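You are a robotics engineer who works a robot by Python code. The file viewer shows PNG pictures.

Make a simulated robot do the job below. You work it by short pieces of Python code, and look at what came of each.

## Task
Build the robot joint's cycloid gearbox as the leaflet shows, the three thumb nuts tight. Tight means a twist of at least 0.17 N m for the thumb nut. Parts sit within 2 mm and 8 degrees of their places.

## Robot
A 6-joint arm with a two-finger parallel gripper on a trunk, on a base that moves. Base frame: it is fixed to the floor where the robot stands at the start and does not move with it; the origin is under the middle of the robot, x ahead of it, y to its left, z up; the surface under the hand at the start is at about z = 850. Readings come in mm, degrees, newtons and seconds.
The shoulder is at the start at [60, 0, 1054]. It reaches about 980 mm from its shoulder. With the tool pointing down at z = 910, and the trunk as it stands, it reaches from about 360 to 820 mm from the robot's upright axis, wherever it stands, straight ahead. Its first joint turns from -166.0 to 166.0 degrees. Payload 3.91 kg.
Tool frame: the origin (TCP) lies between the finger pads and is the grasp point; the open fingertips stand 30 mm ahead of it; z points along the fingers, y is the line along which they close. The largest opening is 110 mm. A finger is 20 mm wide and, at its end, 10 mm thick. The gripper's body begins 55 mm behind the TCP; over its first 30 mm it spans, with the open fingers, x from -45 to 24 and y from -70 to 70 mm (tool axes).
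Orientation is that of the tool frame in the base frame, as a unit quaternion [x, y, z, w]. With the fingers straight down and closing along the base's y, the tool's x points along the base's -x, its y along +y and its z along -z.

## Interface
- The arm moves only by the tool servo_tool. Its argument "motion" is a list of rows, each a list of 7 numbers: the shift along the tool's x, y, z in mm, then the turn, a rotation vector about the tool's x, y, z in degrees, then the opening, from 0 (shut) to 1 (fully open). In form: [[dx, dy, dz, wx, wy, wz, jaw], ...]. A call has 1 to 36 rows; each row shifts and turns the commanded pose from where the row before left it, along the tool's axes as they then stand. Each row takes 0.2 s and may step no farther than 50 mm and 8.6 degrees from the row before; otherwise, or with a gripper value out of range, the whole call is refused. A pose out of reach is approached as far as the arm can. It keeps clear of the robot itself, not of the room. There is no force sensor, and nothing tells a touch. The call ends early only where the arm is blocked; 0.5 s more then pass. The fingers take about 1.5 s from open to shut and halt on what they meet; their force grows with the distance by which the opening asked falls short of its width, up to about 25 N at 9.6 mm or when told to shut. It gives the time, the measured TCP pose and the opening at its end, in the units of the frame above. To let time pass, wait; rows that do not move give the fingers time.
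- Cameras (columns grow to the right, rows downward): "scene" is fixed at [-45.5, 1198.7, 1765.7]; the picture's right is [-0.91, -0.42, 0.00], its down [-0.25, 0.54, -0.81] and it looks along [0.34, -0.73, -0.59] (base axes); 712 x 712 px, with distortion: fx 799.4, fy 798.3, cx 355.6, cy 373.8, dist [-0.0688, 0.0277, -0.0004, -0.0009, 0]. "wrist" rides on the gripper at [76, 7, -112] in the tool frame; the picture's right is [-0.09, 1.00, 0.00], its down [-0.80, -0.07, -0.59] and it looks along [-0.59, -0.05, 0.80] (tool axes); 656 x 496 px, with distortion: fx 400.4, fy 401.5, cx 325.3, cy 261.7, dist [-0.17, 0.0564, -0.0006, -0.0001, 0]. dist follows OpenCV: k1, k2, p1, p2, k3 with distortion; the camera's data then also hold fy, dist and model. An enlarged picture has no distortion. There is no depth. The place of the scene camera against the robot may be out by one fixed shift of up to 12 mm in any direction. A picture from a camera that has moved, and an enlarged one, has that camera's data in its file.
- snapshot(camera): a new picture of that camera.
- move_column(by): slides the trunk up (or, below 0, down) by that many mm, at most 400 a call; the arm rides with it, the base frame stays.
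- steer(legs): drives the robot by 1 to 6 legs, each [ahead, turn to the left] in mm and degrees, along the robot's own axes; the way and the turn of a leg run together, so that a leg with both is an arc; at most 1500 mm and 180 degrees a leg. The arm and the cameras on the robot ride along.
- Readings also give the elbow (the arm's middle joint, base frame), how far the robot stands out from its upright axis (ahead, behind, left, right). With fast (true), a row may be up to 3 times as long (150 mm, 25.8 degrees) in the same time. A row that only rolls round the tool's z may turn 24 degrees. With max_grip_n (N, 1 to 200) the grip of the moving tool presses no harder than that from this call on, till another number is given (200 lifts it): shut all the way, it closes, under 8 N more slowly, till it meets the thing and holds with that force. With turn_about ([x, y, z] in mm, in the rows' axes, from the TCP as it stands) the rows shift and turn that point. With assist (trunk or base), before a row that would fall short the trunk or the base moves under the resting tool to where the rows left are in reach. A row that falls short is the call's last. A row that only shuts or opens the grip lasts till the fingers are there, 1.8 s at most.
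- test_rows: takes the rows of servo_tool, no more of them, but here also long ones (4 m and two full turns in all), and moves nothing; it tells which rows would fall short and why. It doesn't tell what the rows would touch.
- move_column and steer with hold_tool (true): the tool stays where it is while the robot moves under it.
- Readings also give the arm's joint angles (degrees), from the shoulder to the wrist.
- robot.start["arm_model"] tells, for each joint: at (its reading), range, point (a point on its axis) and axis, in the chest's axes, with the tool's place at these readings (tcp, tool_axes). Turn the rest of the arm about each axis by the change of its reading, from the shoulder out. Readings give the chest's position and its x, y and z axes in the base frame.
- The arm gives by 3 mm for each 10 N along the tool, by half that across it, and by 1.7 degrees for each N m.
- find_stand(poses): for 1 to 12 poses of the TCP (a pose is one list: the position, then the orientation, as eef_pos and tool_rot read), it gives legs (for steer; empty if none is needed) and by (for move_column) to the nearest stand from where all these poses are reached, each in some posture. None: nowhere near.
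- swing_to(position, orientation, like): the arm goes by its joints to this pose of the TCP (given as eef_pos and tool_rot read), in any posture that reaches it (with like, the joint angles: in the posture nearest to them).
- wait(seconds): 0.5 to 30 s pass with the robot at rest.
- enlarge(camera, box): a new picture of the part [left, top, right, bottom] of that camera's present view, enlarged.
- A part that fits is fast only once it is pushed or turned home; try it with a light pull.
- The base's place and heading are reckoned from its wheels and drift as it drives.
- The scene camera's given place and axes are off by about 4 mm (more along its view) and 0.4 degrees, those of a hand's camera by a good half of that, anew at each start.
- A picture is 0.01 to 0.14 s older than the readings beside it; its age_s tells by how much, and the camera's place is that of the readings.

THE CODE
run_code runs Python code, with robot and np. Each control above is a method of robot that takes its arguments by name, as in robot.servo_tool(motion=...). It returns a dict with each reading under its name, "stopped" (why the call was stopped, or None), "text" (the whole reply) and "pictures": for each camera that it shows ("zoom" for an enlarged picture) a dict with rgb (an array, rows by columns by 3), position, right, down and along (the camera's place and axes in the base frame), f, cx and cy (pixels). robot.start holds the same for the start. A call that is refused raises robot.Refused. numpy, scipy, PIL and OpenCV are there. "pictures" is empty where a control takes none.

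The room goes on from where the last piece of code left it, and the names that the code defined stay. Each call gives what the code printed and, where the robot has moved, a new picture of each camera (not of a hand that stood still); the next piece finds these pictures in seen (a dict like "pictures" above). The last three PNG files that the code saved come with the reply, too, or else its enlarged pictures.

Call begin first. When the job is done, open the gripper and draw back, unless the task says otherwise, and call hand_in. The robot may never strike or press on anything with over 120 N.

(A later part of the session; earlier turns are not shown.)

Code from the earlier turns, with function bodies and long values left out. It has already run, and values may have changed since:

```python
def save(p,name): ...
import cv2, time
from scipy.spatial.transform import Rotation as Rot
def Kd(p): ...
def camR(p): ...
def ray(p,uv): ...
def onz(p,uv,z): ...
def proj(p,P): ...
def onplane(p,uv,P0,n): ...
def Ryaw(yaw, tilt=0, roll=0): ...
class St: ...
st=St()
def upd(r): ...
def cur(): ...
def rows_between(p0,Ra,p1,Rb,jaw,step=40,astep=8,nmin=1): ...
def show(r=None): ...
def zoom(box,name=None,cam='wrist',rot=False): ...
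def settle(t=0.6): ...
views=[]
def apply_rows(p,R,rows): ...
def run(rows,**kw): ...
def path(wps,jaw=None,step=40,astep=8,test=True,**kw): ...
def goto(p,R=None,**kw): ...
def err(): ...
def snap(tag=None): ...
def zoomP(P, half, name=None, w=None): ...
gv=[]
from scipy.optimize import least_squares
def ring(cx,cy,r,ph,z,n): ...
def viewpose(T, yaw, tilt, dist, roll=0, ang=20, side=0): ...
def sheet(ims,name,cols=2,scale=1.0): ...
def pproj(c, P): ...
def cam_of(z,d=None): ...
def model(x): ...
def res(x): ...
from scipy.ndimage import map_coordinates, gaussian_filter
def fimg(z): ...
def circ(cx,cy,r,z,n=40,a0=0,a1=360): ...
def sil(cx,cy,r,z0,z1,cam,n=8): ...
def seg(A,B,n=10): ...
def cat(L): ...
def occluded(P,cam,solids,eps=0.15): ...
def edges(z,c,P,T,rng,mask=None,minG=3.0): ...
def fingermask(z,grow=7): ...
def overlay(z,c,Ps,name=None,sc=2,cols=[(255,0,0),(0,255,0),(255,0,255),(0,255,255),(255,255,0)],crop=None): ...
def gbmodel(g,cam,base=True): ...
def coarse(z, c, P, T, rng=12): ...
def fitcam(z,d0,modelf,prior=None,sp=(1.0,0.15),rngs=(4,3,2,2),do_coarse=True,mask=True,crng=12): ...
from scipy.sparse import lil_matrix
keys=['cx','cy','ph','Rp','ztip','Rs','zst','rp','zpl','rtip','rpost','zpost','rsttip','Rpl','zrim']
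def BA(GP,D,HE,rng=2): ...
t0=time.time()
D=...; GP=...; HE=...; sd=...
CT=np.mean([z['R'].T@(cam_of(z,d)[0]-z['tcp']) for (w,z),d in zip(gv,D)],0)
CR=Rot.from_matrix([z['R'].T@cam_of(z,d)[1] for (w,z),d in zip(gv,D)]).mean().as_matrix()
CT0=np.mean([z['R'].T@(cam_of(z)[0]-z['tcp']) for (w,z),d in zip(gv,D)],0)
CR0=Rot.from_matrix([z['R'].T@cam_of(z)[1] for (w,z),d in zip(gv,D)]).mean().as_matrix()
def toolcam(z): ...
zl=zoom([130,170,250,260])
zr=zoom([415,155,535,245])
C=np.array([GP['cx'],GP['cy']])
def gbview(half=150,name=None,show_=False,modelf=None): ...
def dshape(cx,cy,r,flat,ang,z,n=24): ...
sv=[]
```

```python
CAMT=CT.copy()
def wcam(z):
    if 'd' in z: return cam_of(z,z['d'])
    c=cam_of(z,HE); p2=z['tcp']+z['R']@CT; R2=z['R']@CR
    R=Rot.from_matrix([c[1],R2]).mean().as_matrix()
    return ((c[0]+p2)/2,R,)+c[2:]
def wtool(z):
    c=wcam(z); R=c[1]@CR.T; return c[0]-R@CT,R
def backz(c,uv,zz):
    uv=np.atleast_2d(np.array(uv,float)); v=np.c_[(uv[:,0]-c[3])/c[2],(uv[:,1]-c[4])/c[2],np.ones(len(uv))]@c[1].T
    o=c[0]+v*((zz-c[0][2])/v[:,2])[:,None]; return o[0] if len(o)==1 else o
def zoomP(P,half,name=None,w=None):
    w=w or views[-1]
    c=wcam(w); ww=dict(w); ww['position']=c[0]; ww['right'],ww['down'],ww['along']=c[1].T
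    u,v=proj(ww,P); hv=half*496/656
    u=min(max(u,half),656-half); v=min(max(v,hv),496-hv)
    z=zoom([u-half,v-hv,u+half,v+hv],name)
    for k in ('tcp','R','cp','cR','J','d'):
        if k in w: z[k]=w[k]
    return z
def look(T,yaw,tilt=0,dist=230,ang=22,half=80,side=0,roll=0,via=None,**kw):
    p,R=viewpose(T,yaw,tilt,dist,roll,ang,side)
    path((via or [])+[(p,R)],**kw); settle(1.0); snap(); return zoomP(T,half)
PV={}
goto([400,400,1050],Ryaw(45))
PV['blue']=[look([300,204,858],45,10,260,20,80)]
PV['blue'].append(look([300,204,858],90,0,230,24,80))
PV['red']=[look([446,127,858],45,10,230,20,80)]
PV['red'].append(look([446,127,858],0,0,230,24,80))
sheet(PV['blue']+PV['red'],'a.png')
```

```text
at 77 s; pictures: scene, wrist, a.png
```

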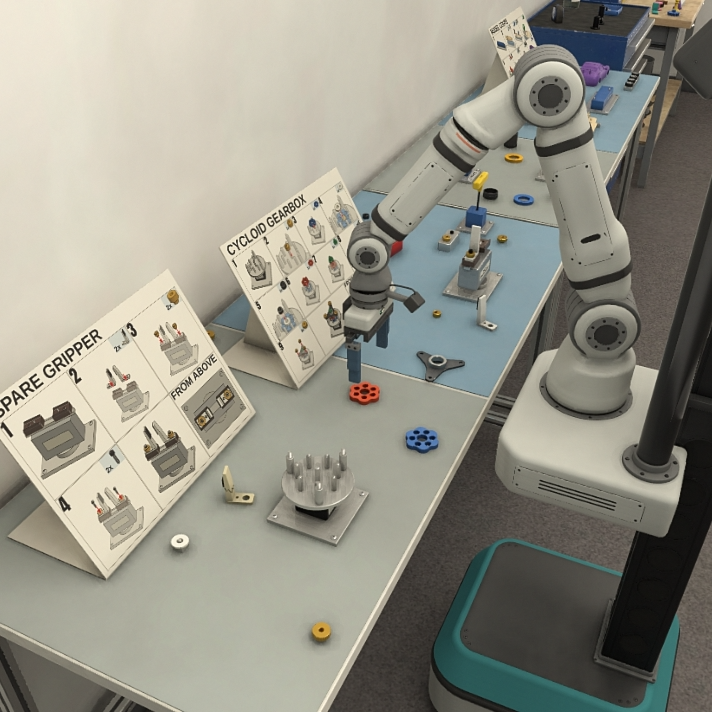

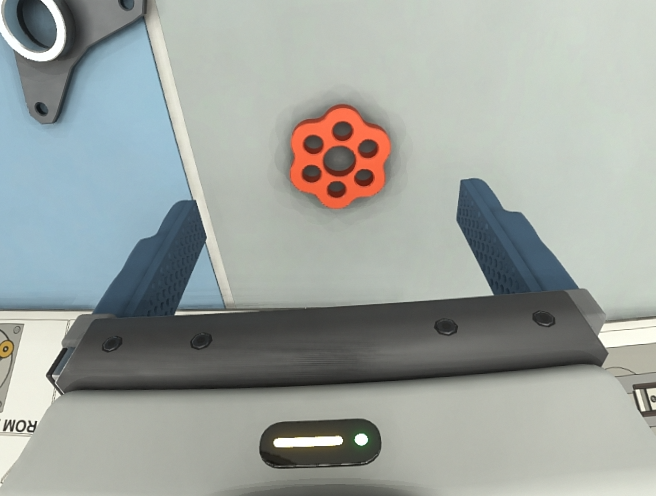

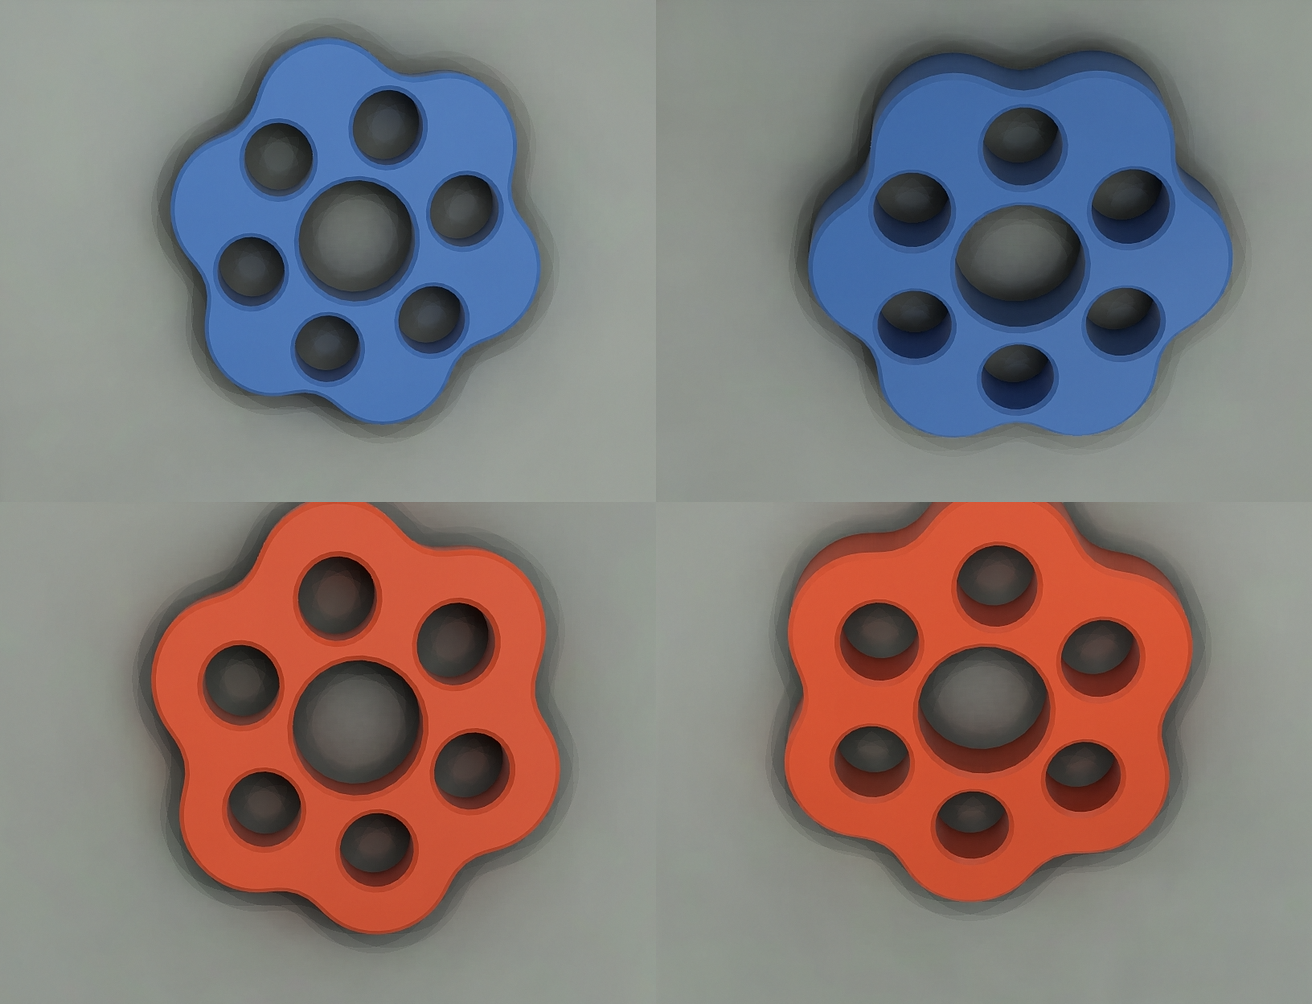

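```python
PV['cover']=[look([356,-22,858],0,10,260,20,130,via=[([446,60,1000],Ryaw(0))])]
PV['cover'].append(look([356,-22,858],30,0,250,26,130))
PV['brass']=[look([418,-196,858],0,10,260,20,40,via=[([400,-100,1020],Ryaw(0))])]
PV['brass'].append(look([418,-196,858],0,0,250,26,40))
sheet(PV['cover']+PV['brass'],'a.png')
```

```text
at 86 s; pictures: scene, wrist, a.png
```

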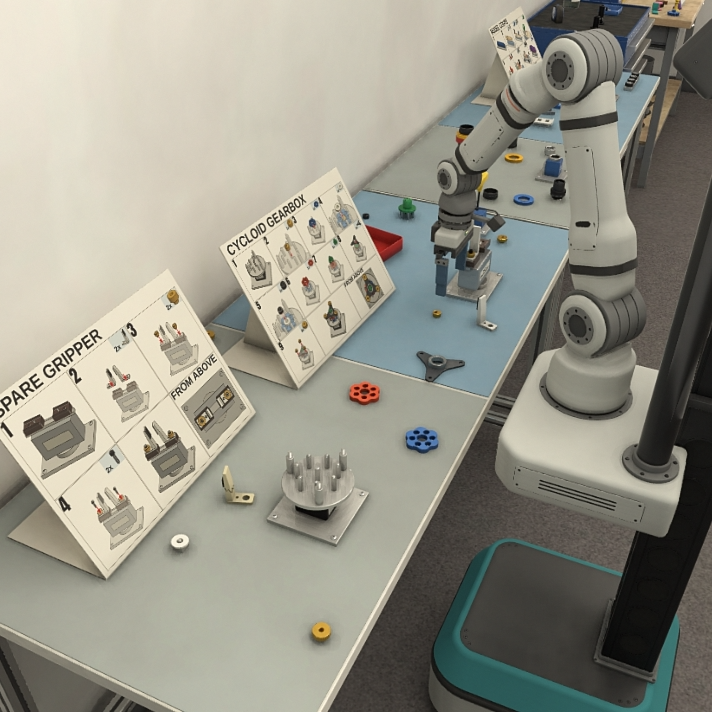

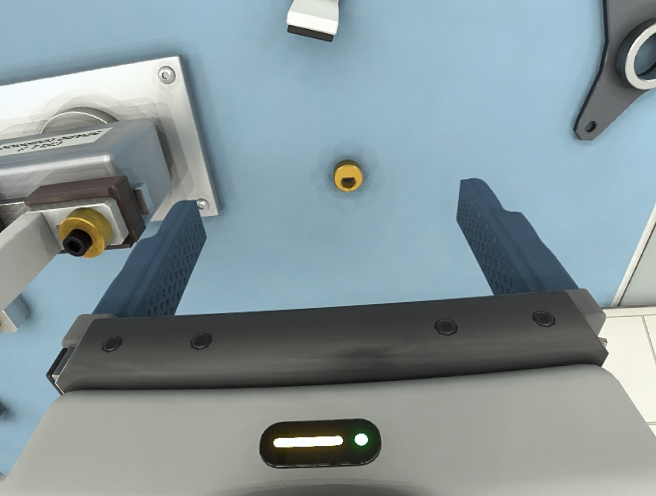

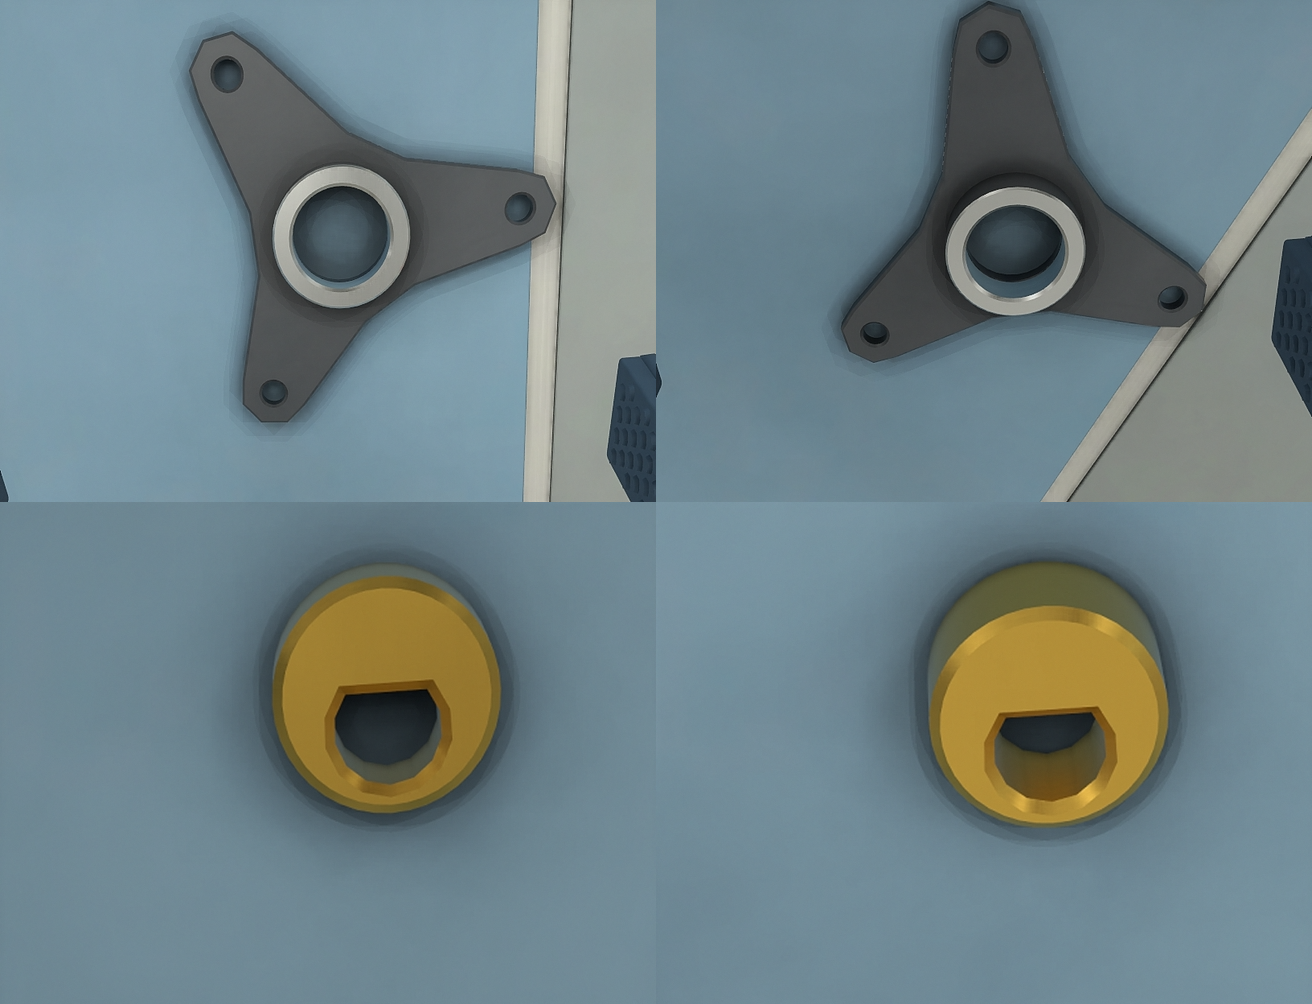

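```python
def fitpart(zs,modelf,g,free,rngs=(8,5,3,2,2),camfree=True,mask=None,verbose=True,minG=3.0,cams=None,prior=None):
    g=dict(g); base=cams or [wcam(z) for z in zs]; ds=np.zeros((len(zs),3)); nk=len(free)
    camfree=camfree and len(zs)>1
    def cm(i,d): return (base[i][0]+d,)+tuple(base[i][1:])
    for rng in rngs:
        obs=[]
        for i,z in enumerate(zs):
            c=cm(i,ds[i]); P,T,sol=modelf(g,c[0]); v=~occluded(P,c[0],sol) if isinstance(sol,list) else sol
            q,n,ok,_=edges(z,c,P,T,rng,mask(z) if mask else None,minG); ok&=v; obs.append((ok,q[ok],n[ok],c[0]))
        sg=max(0.5,rng/5)
        def f(x):
            gg=dict(g); gg.update(zip(free,x[:nk])); out=[]
            for i,(ok,q,n,cp) in enumerate(obs):
                d=x[nk+3*i:nk+3*i+3] if camfree else np.zeros(3)
                e=((pproj(cm(i,d),modelf(gg,cp)[0][ok])-q)*n).sum(1)/sg
                out+=[np.sign(e)*np.sqrt(np.log1p(e*e))*0.6,d/0.4]
            if prior: out.append(np.array([(gg[k]-v[0])/v[1] for k,v in prior.items()]))
            return np.concatenate(out)
        x0=np.r_[[g[k] for k in free],ds.ravel() if camfree else []]
        s=least_squares(lambda dx:f(x0+dx),np.zeros(len(x0)),diff_step=None,max_nfev=25); x=x0+s.x
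        g.update(zip(free,[float(a) for a in x[:nk]]))
        if camfree: ds=x[nk:].reshape(-1,3)
    cams=[cm(i,ds[i]) for i in range(len(zs))]
    es=[np.median(np.abs(((pproj(cams[i],modelf(g,cp)[0][ok])-q)*n).sum(1))) for i,(ok,q,n,cp) in enumerate(obs)]
    if verbose: print({k:round(g[k],2) for k in free},'res',np.array(es),[len(o[1]) for o in obs],'ds',ds.ravel() if camfree else '')
    return g,cams
def ovl(z,c,modelf,g,**kw):
    P,T,sol=modelf(g,c[0]); v=~occluded(P,c[0],sol) if isinstance(sol,list) else sol
    return overlay(z,c,P[v],**kw)
def cyc(cx,cy,z,ph,R,r,e,n=120):
    t=(np.arange(n)+.5)*2*np.pi/n
    def pt(t):
        x=R*np.cos(t)-e*np.cos(7*t); y=R*np.sin(t)-e*np.sin(7*t)
        dx=-R*np.sin(t)+7*e*np.sin(7*t); dy=R*np.cos(t)-7*e*np.cos(7*t); l=np.hypot(dx,dy)
        return np.c_[x-r*dy/l,y+r*dx/l],np.c_[dx/l,dy/l]
    p,T=pt(t); a=np.radians(ph); M=np.array([[np.cos(a),-np.sin(a)],[np.sin(a),np.cos(a)]])
    p=p@M.T+[cx,cy]; T=T@M.T
    return np.c_[p,np.full(n,z)],np.c_[T,np.zeros(n)]
def facing(P,T,cam):
    # outward normal of a counter-clockwise outline against the view
    n=np.c_[T[:,1],-T[:,0]]; v=cam[:2]-P[:,:2]; return (n*v).sum(1)/np.linalg.norm(cam-P,axis=1)
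def discmodel(g,cam):
    # ph: direction of a valley; hoff: holes from the valleys
    L=[];V=[]
    o=cyc(g['x'],g['y'],g['zt']-g['ch'],g['ph'],g['R'],g['r'],g['e']); L.append(o); V.append(facing(*o,cam)<-0.02)
    o=cyc(g['x'],g['y'],g['zt']-g['h']+g['ch'],g['ph'],g['R'],g['r'],g['e']); L.append(o); V.append(facing(*o,cam)>0.1)
    for x,y,r in [(a,b,g['rh']) for a,b,_ in ring(g['x'],g['y'],g['Rh'],g['ph']+g['hoff'],0,6)]+[(g['x'],g['y'],g['rb'])]:
        o=circ(x,y,r,g['zt']-g['ch'],28); L.append(o); V.append(np.ones(28,bool))
    P,T=cat(L); return P,T,np.concatenate(V)
z=PV['blue'][0]; c=wcam(z); print(backz(c,[(357,237),(387,126),(408,75),(330,41)],860))
z=PV['red'][0]; c=wcam(z); print(backz(c,[(359,222),(337,95),(420,48)],860))
z=PV['blue'][1]; c=wcam(z); print(backz(c,[(1021-656,265),(1023-656,146)],860))
z=PV['red'][1]; c=wcam(z); print(backz(c,[(984-656,710-502),(997-656,586-502)],860))
```

```text
[[293.89 204.94 860.  ]
 [278.82 197.51 860.  ]
 [271.49 195.07 860.  ]
 [275.62 183.07 860.  ]]
[[438.94 126.66 860.  ]
 [428.55 113.38 860.  ]
 [417.   117.88 860.  ]]
[[294.66 204.84 860.  ]
 [293.61 187.86 860.  ]]
[[437.61 127.5  860.  ]
 [420.74 130.18 860.  ]]
at 86 s; pictures: none, as the robot has not moved
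```

```python
gb0=dict(x=294.2,y=204.9,zt=860,h=8,ch=0.6,ph=26.3,R=32,r=4.3,e=2.5,Rh=17,rh=5.2,rb=9.2,hoff=0)
blue,cb=fitpart(PV['blue'],discmodel,gb0,['x','y','zt','ph','h','r','e','Rh','rh','rb'])
gr0=dict(blue); gr0.update(x=438.3,y=127,ph=21.5,hoff=30)
red,cr=fitpart(PV['red'],discmodel,gr0,['x','y','zt','ph','h','r','e','Rh','rh','rb'])
sheet([ovl(z,c,discmodel,blue,sc=1) for z,c in zip(PV['blue'],cb)]+[ovl(z,c,discmodel,red,sc=1) for z,c in zip(PV['red'],cr)],'a.png')
for z,pp in zip(PV['brass'],([(388,694-502),(388,738-502),(340,686-502),(433,680-502)],[(1048-656,720-502),(1050-656,760-502),(1000-656,713-502),(1098-656,706-502)])):
    print(backz(wcam(z),pp,860))
```

```text
{'x': 294.72, 'y': 205.76, 'zt': 858.75, 'ph': 26.13, 'h': 9.82, 'r': 4.49, 'e': 2.46, 'Rh': 17.4, 'rh': 5.35, 'rb': 9.19} res [0.06 0.06] [278, 302] ds [ 0.11  0.23 -0.06 -0.11 -0.23  0.06]
{'x': 439.5, 'y': 127.4, 'zt': 857.21, 'ph': 20.99, 'h': 9.86, 'r': 4.36, 'e': 2.46, 'Rh': 17.48, 'rh': 5.38, 'rb': 9.23} res [0.06 0.06] [278, 286] ds [-0.4   0.04  0.14  0.4  -0.04 -0.14]
[[ 413.27 -190.71  860.  ]
 [ 416.57 -190.91  860.  ]
 [ 412.37 -194.37  860.  ]
 [ 412.5  -187.18  860.  ]]
[[ 414.64 -190.82  860.  ]
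 [ 417.88 -190.83  860.  ]
 [ 413.78 -194.33  860.  ]
 [ 413.84 -187.07  860.  ]]
at 86 s; pictures: a.png
```

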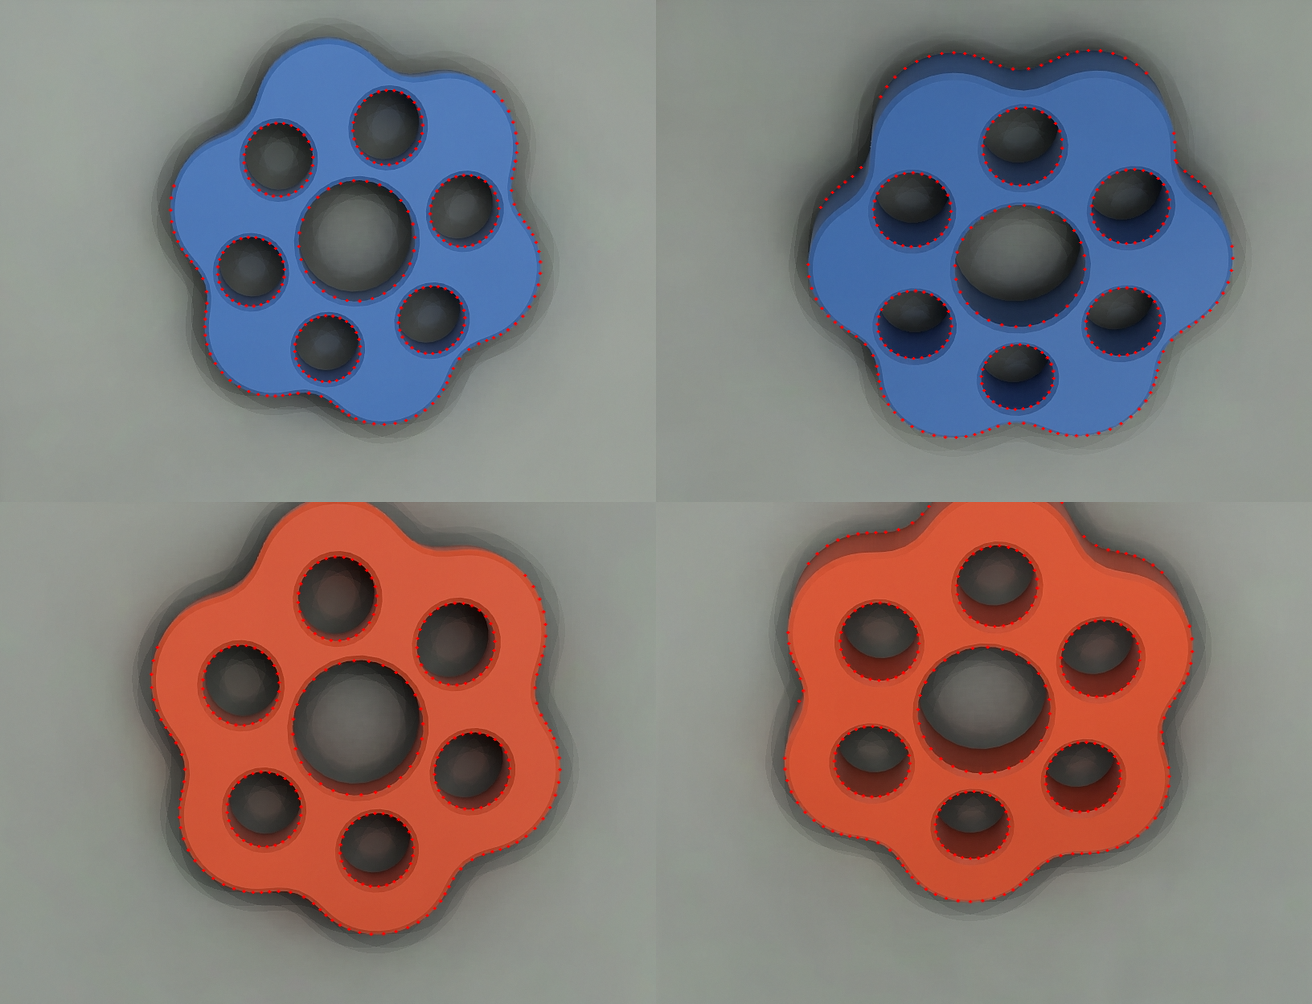

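```python
GP.update(Rp=32.0,Rs=47.0)
keys=['cx','cy','ph','ztip','zst','rp','zpl','rtip','rpost','zpost','rsttip','Rpl','zrim']
for it in range(2):
    GP,D,HE,sd=BA(GP,D,HE); print({k:round(float(v),2) for k,v in GP.items()},HE)
CT=np.mean([z['R'].T@(cam_of(z,d)[0]-z['tcp']) for (w,z),d in zip(gv,D)],0)
CR=Rot.from_matrix([z['R'].T@cam_of(z,d)[1] for (w,z),d in zip(gv,D)]).mean().as_matrix()
CAMT=CT.copy(); C=np.array([GP['cx'],GP['cy']]); print(CT)
def cammodel(g,cam):
    # x,y: centre of the hole; ph: direction of the flat; e: body centre from the hole along ph
    a=np.radians(g['ph']); bx,by=g['x']+g['e']*np.cos(a),g['y']+g['e']*np.sin(a)
    L=[];V=[]
    o=circ(bx,by,g['r']-g['ch'],g['zt'],48); L.append(o); V.append(np.ones(48,bool))
    o=circ(bx,by,g['r'],g['zt']-g['ch'],48); L.append(o); V.append(np.ones(48,bool))
    o=circ(bx,by,g['r'],g['zt']-g['h'],48); L.append(o); V.append(facing(*o,cam)>0.1)
    o=dshape(g['x'],g['y'],g['rh']+g['c2'],g['fl']+g['c2'],g['ph'],g['zt'],28); L.append(o); V.append(np.ones(len(o[0]),bool))
    o=dshape(g['x'],g['y'],g['rh'],g['fl'],g['ph'],g['zt']-g['c2'],28); L.append(o); V.append(np.ones(len(o[0]),bool))
    P,T=cat(L); return P,T,np.concatenate(V)
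g0=dict(x=416.8,y=-190.8,zt=857,ph=180,e=2.5,r=9,ch=0.8,h=9.5,rh=4.2,fl=2.7,c2=0.8)
brass,cc=fitpart(PV['brass'],cammodel,g0,['x','y','zt','ph'],rngs=(14,10,6))
brass,cc=fitpart(PV['brass'],cammodel,brass,['x','y','zt','ph','e','r','ch','h','rh','fl','c2'],rngs=(5,3,3),cams=cc)
sheet([ovl(z,c,cammodel,brass,sc=2,crop=(230,30,560,360)) for z,c in zip(PV['brass'],cc)],'a.png')
```

```text
{'cx': 383.97, 'cy': 423.22, 'ph': 0.05, 'Rp': 32.0, 'ztip': 937.68, 'Rs': 47.0, 'zst': 951.99, 'rp': 3.99, 'zpl': 910.47, 'rtip': 1.97, 'rpost': 5.98, 'zpost': 940.87, 'rsttip': 1.95, 'Rpl': 56.02, 'rs': 3.0, 'zrim': 908.59, 'zbot': 903.0} [-1.52 -0.87 -9.22  0.13  0.18 -0.22]
{'cx': 383.98, 'cy': 423.23, 'ph': 0.06, 'Rp': 32.0, 'ztip': 937.8, 'Rs': 47.0, 'zst': 952.11, 'rp': 3.99, 'zpl': 910.61, 'rtip': 1.97, 'rpost': 5.99, 'zpost': 940.99, 'rsttip': 1.95, 'Rpl': 56.02, 'rs': 3.0, 'zrim': 908.72, 'zbot': 903.0} [-1.55 -0.8  -9.36  0.12  0.19 -0.23]
[  82.56    4.36 -118.65]
{'x': 416.54, 'y': -190.79, 'zt': 858.52, 'ph': 179.12} res [0.32 1.86] [184, 111] ds [ 0.28  0.06  0.29 -0.28 -0.06 -0.29]
{'x': 416.55, 'y': -190.79, 'zt': 858.5, 'ph': 179.26, 'e': 2.5, 'r': 8.98, 'ch': 0.8, 'h': 9.83, 'rh': 4.22, 'fl': 2.84, 'c2': 0.8} res [0.15 1.1 ] [182, 79] ds [-0.01 -0.01  0.02  0.01  0.01 -0.02]
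at 86 s; pictures: a.png
```

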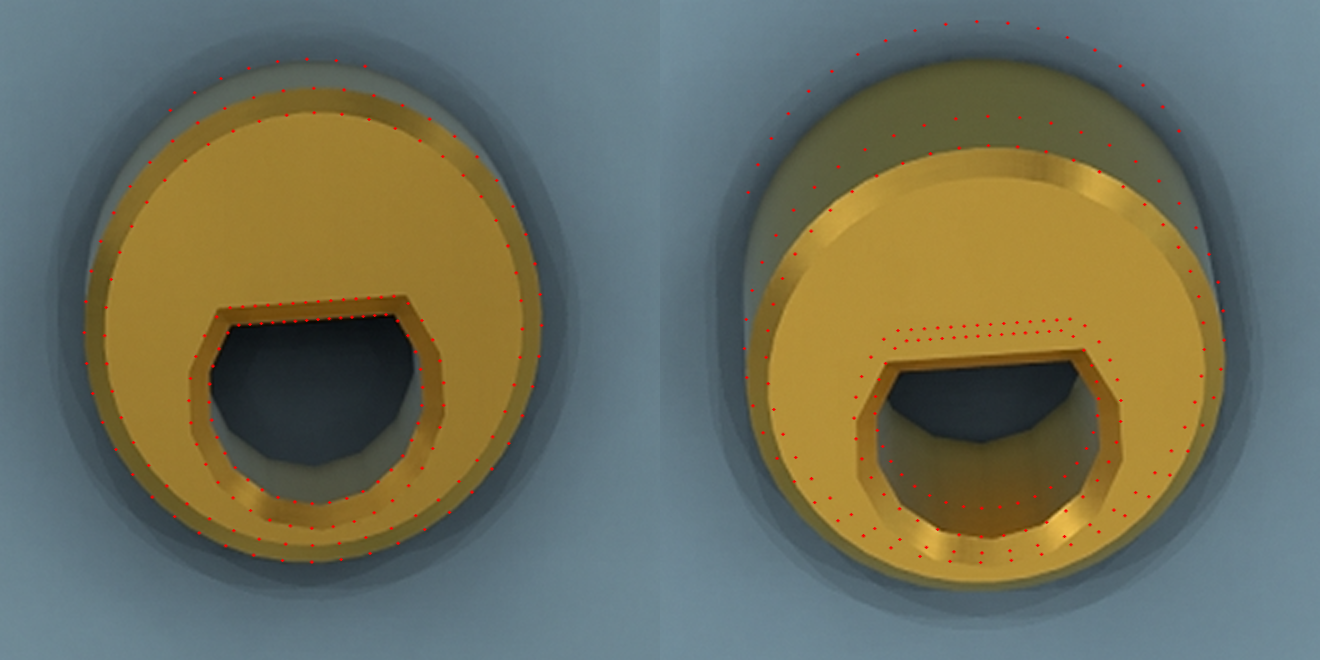

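```python
def rebase(vs):
    ts=[wtool(v) for v in vs]
    dR=Rot.from_matrix([t[1]@v['cR'].T for t,v in zip(ts,vs)]).mean(); M=dR.as_matrix()
    cm=np.mean([v['cp'] for v in vs],0); tm=np.mean([t[0] for t in ts],0)
    f=lambda p: tm+M@(p-cm)
    rs=np.array([t[0]-f(v['cp']) for t,v in zip(ts,vs)])
    print('bias',np.degrees(dR.as_rotvec()),'shift here',f(st.cp)-st.cp,'resid sd',rs.std(0))
    st.cp=f(st.cp); st.cR=M@st.cR
    for v in vs: v['cp']=f(v['cp']); v['cR']=M@v['cR']
    return rs
rs=rebase([v for v in views if 'cp' in v]); print(rs[-10:])
CTF=np.array([82.1,5.4,-117.9])   # camera in the tool frame, as the fingertips show it
def ccam(z): return (z['cp']+z['cR']@CTF, z['cR']@CR, z['f'],z['cx'],z['cy'])
def J(w): return float(np.clip(w/110,0,1))
goto([414,-190.8,930],Ryaw(0),jaw=J(40)); goto([414,-190.8,902],step=15); settle(1.0); show(); print(err())
snap(); z=zoomP([414,-191,858],60)
overlay(z,ccam(z),[cammodel(brass,ccam(z)[0])[0], cat([seg(st.cp+st.cR@[10,s*20,30],st.cp+st.cR@[-10,s*20,30],20) for s in (-1,1)])[0]],'a.png')
```

```text
bias [ 0.14 -0.11  0.08] shift here [ 1.5   0.43 -0.9 ] resid sd [1.28 1.04 0.87]
[[ 1.36  1.41  0.02]
 [-0.47 -1.73 -0.95]
 [ 2.9   0.22  0.97]
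 [ 0.01  0.34  0.45]
 [-2.09 -2.67  1.71]
 [-1.44 -0.85  0.98]
 [ 1.83 -1.21 -0.13]
 [-1.57  0.79  1.06]
 [-0.7  -0.4  -0.86]
 [ 1.62 -0.38  1.09]]
t 89.0 pos [ 415.8 -190.1  902.5] yaw -0.11 z [-0.004, 0.0, -1.0] w 40.0 J [28.0, 22.3, 0.0, 127.8, -0.2, 30.0, -27.7] stopped None
(array([1.8, 0.7, 0.5]), array([-0.  ,  0.23, -0.11]))
at 89 s; pictures: scene, wrist, a.png
```

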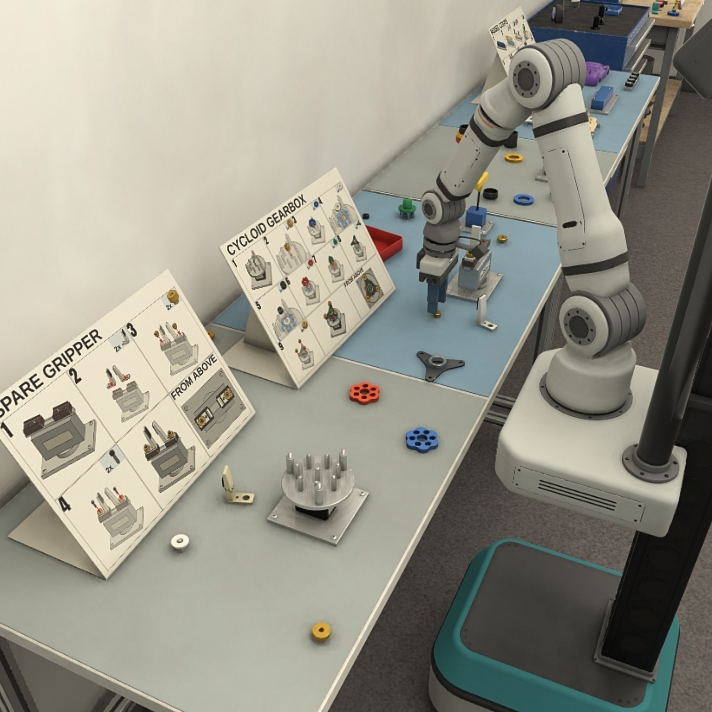

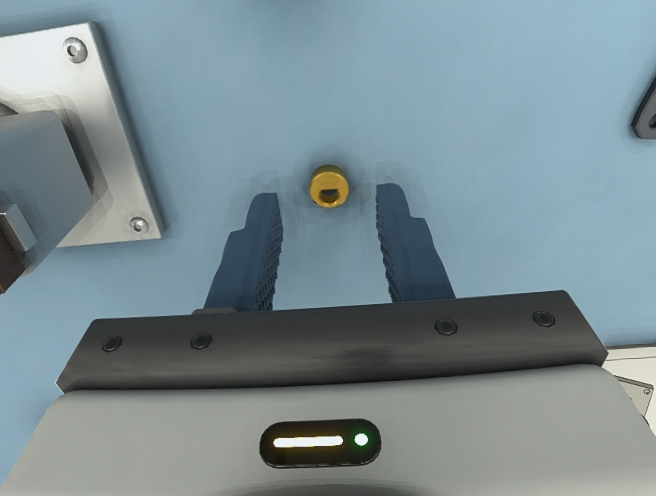

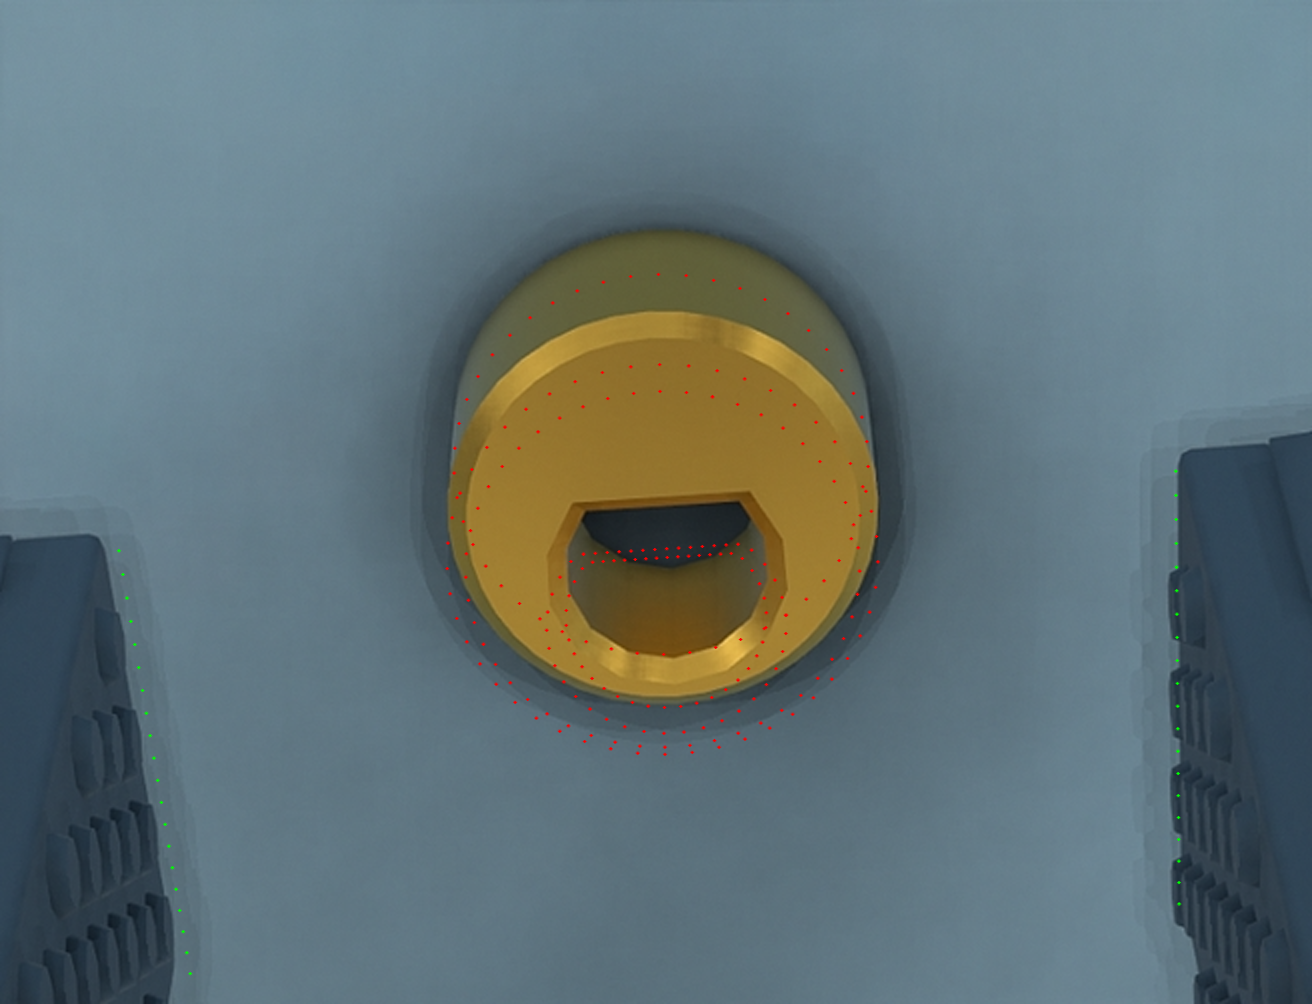

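```python
CTF=np.array([82.4,5.25,-118.9])
def coarse_xy(z,c,modelf,g,rng=40,zkey='zt',cap=10):
    P,T,sol=modelf(g,c[0]); v=~occluded(P,c[0],sol) if isinstance(sol,list) else sol; P,T=P[v],T[v]
    I=np.stack([gaussian_filter(z['rgb'][...,i].astype(np.float32),1.5) for i in range(3)],-1); gy,gx=np.gradient(I,axis=(0,1))
    uv=pproj(c,P); t=pproj(c,P+0.1*T)-uv; t/=np.linalg.norm(t,axis=1,keepdims=True); n=np.c_[-t[:,1],t[:,0]]
    best=(-1,0,0); H,W=I.shape[:2]
    for du in range(-rng,rng+1,2):
        for dv_ in range(-rng,rng+1,2):
            u=np.clip(np.round(uv[:,0]+du).astype(int),0,W-1); v=np.clip(np.round(uv[:,1]+dv_).astype(int),0,H-1)
            sc=np.minimum(np.linalg.norm(gx[v,u]*n[:,:1]+gy[v,u]*n[:,1:],axis=1),cap).sum()
            if sc>best[0]: best=(sc,du,dv_)
    p0=np.array([g['x'],g['y'],g[zkey]]); p1=backz(c,pproj(c,p0)[0]+best[1:],g[zkey])
    g=dict(g); g['x'],g['y']=float(p1[0]),float(p1[1]); return g
def locate(z,modelf,g,free=('x','y','zt','ph'),c=None,rng=40,name=None,rngs=(6,4,3,2),**kw):
    c=c or ccam(z)
    if rng: g=coarse_xy(z,c,modelf,g,rng)
    g,_=fitpart([z],modelf,g,list(free),rngs=rngs,cams=[c],**kw)
    if name: ovl(z,c,modelf,g,name=name)
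    return g
brass.update(r=9.0)
b1=locate(z,cammodel,brass)
b2=locate(z,cammodel,b1,free=('x','y','zt','ph','e','ch','h','rh','fl','c2'),rng=0,name='a.png')
```

```text
{'x': 414.74, 'y': -190.79, 'zt': 857.78, 'ph': 179.3} res [0.16] [193] ds 
{'x': 414.77, 'y': -190.79, 'zt': 857.74, 'ph': 179.33, 'e': 2.51, 'ch': 0.8, 'h': 9.14, 'rh': 4.22, 'fl': 2.85, 'c2': 0.81} res [0.17] [195] ds
at 89 s; pictures: a.png
```

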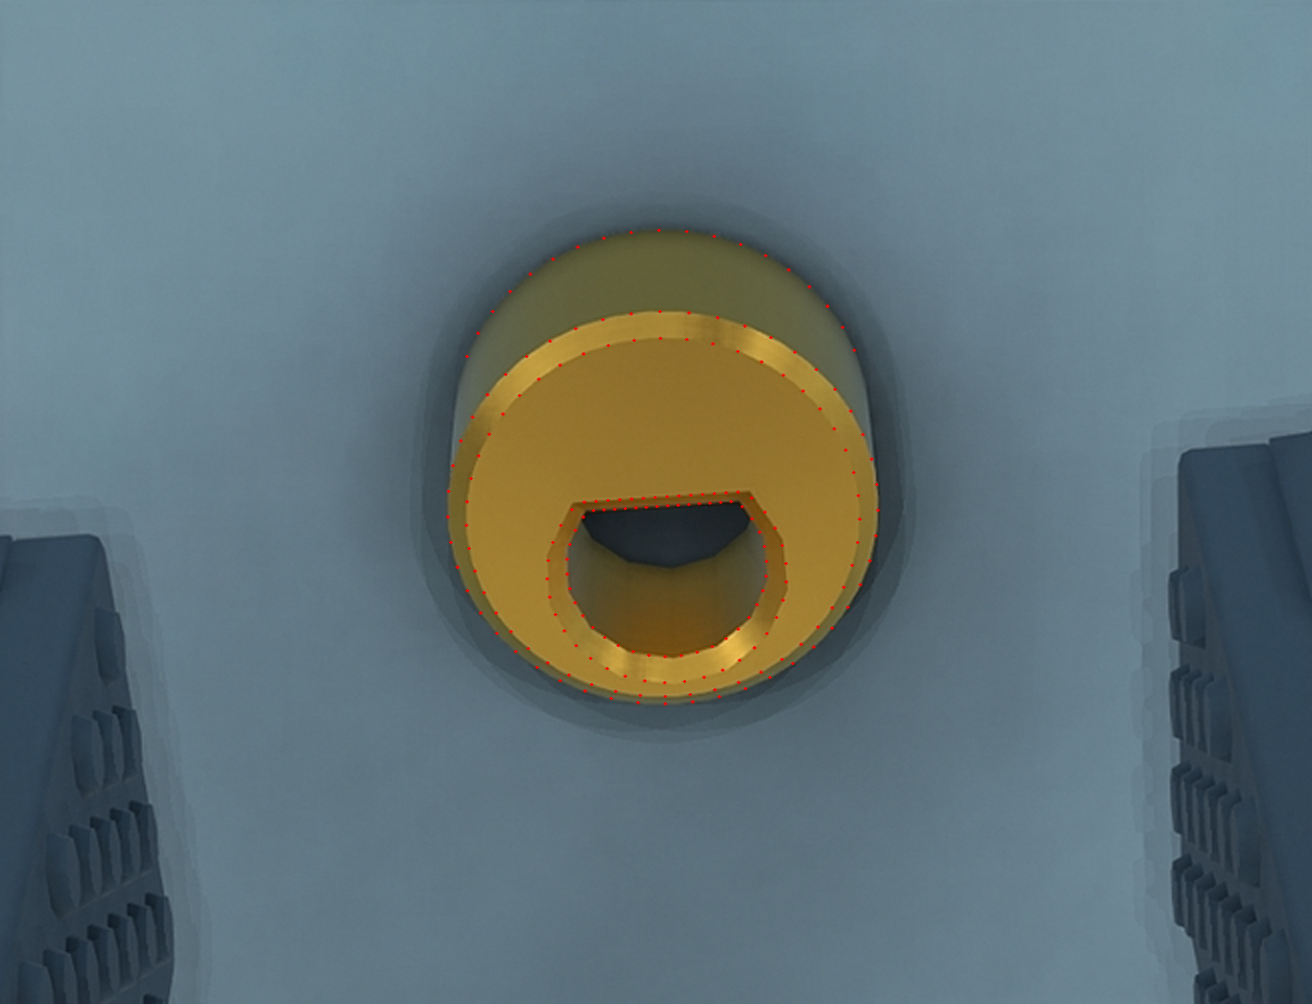

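```python
brass=dict(b2)
def intool(g,z,key='zt'): return z['cR'].T@(np.array([g['x'],g['y'],g[key]])-z['cp'])
goto([412.26,-190.76,880.5],jaw=J(30),step=8); settle(0.8); print(err())
snap(); z=zoomP([412,-191,858],60)
b3=locate(z,cammodel,brass,name='a.png'); print(intool(b3,z))
```

```text
(array([ 0.04, -0.14, -0.1 ]), array([-0.  ,  0.23, -0.11]))
{'x': 416.51, 'y': -189.79, 'zt': 857.57, 'ph': 179.33} res [0.14] [195] ds 
[-4.25  0.97 22.93]
at 91 s; pictures: scene, wrist, a.png
```

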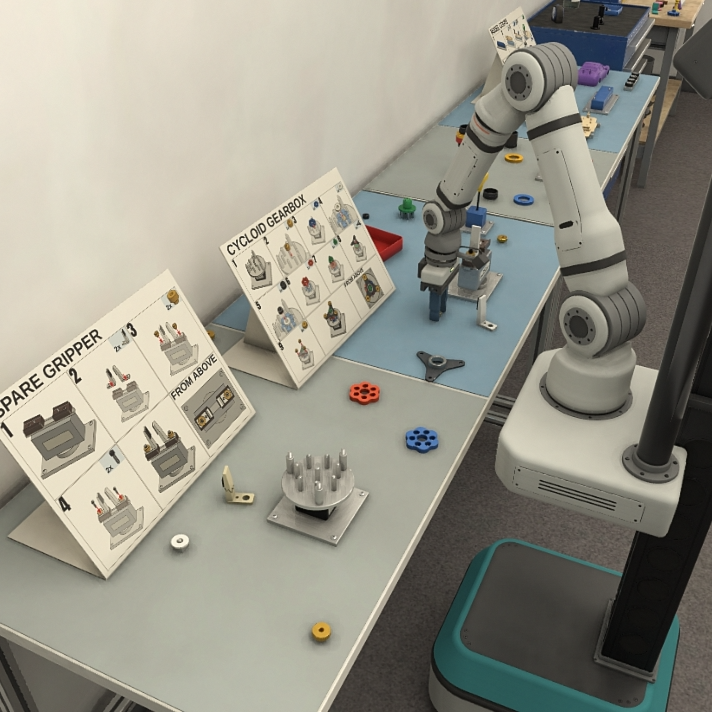

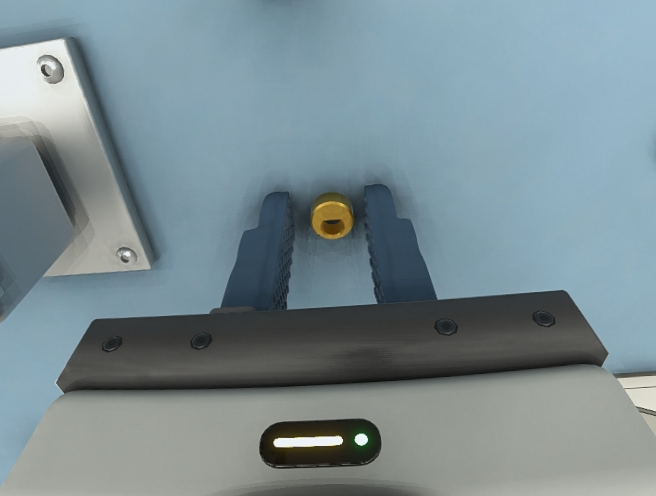

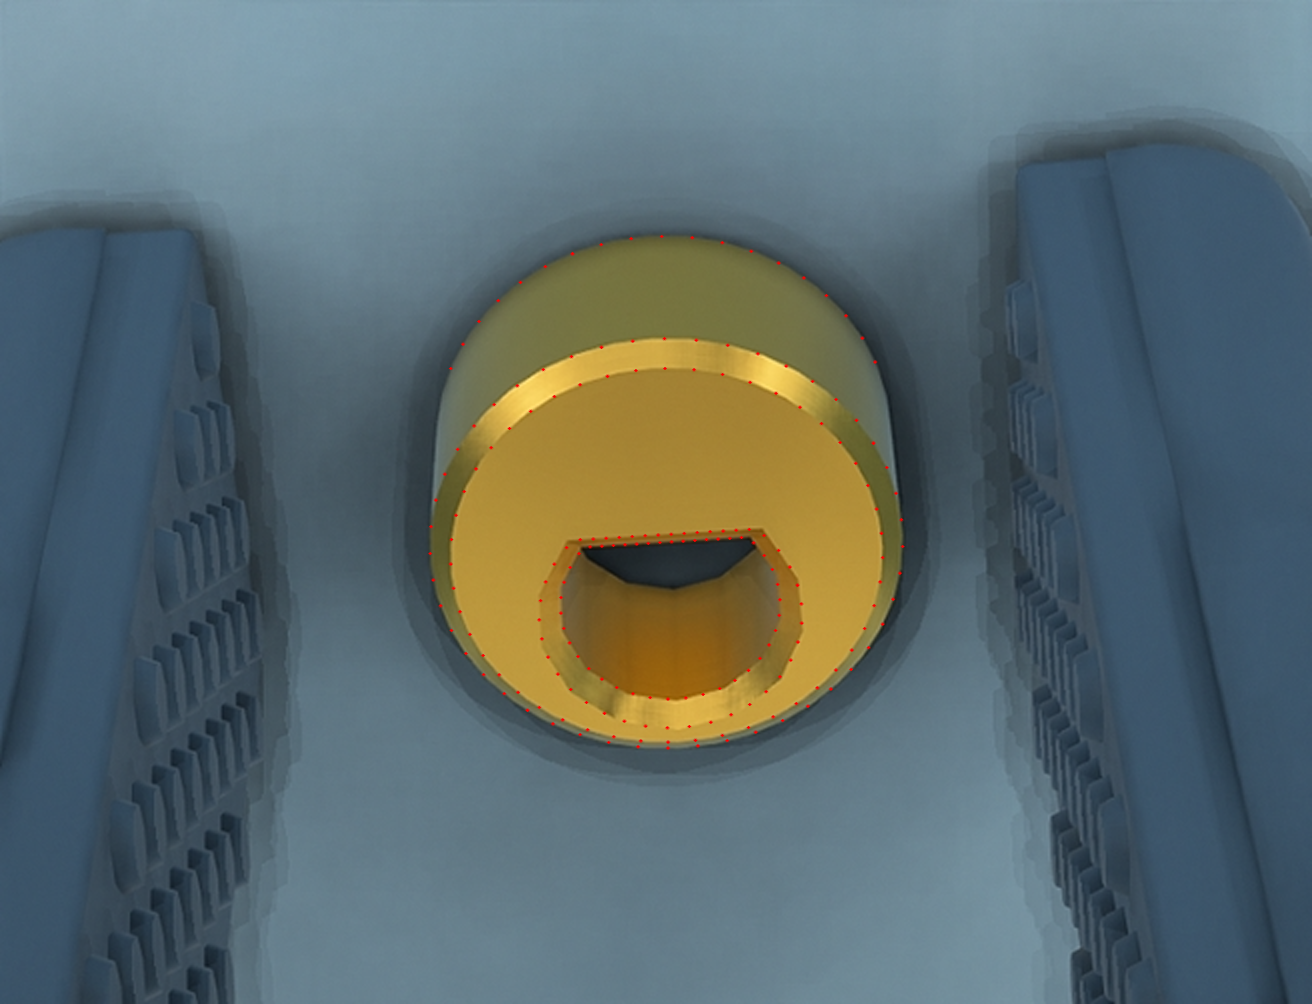

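```python
ref=np.array([416.51,-189.79,857.57])
def meas():
    snap(); z=zoomP([412,-191,858],60); g=locate(z,cammodel,b3,verbose=False)
    return ref-np.array([g['x'],g['y'],g['zt']])
for d in [(0,0,0),(1,0,0),(1,0,0),(0,1,0),(0,0,5),(0,0,5),(0,0,-5),(0,0,-2),(-1,0,0),(0,-0.5,0),(0.5,0,0),(0,0,-2)]:
    goto(st.cp+d); settle(0.8); print(d,'true err',meas(),'read err',err()[0],st.r['joint angles'])
```

```text
(0, 0, 0) true err [-0.03  0.   -0.01] read err [ 0.04 -0.14 -0.1 ] [28.4, 24.9, 0.0, 128.7, -0.3, 26.6, -28.1]
(1, 0, 0) true err [ 0.03  0.39 -0.36] read err [-0.66  1.06  0.7 ] [28.3, 25.0, 0.0, 128.5, -0.3, 26.6, -27.9]
(1, 0, 0) true err [ 0.03  0.83 -0.55] read err [-0.66  0.06  0.6 ] [28.1, 25.1, 0.0, 128.4, -0.3, 26.6, -27.8]
(0, 1, 0) true err [ 0.02 -0.17 -0.54] read err [-0.66 -0.94  0.6 ] [28.1, 25.1, 0.0, 128.4, -0.3, 26.6, -27.8]
(0, 0, 5) true err [ 0.7   0.02 -0.14] read err [0.94 0.06 0.6 ] [28.1, 24.4, 0.0, 128.3, -0.2, 27.5, -27.8]
(0, 0, 5) true err [-0.49  0.48 -0.37] read err [-1.86  1.26  1.5 ] [28.1, 23.6, 0.0, 128.4, -0.2, 28.1, -27.8]
(0, 0, -5) true err [-0.39  0.51 -0.57] read err [-0.56 -0.34 -0.3 ] [28.1, 24.3, 0.0, 128.5, -0.2, 27.3, -27.8]
(0, 0, -2) true err [ 0.12 -0.38 -0.73] read err [ 0.84 -1.54  0.3 ] [28.2, 24.7, 0.0, 128.4, -0.3, 27.1, -27.9]
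(-1, 0, 0) true err [-0.09  0.08 -0.91] read err [ 0.04  0.06 -0.5 ] [28.2, 24.6, 0.0, 128.6, -0.3, 26.9, -27.9]
(0, -0.5, 0) true err [ 0.03  0.57 -0.1 ] read err [-0.76  0.66 -0.3 ] [28.2, 24.5, 0.0, 128.6, -0.3, 27.1, -27.9]
(0.5, 0, 0) true err [ 0.03 -0.32 -0.32] read err [ 0.24 -1.04 -0.5 ] [28.3, 24.6, 0.0, 128.4, -0.3, 27.1, -27.9]
(0, 0, -2) true err [ 0.15 -0.31 -0.51] read err [ 1.04 -1.14  0.5 ] [28.3, 24.9, 0.0, 128.4, -0.3, 26.8, -27.9]
at 106 s; pictures: scene, wrist, 250_zoom.png, 255_zoom.png, 260_zoom.png
```

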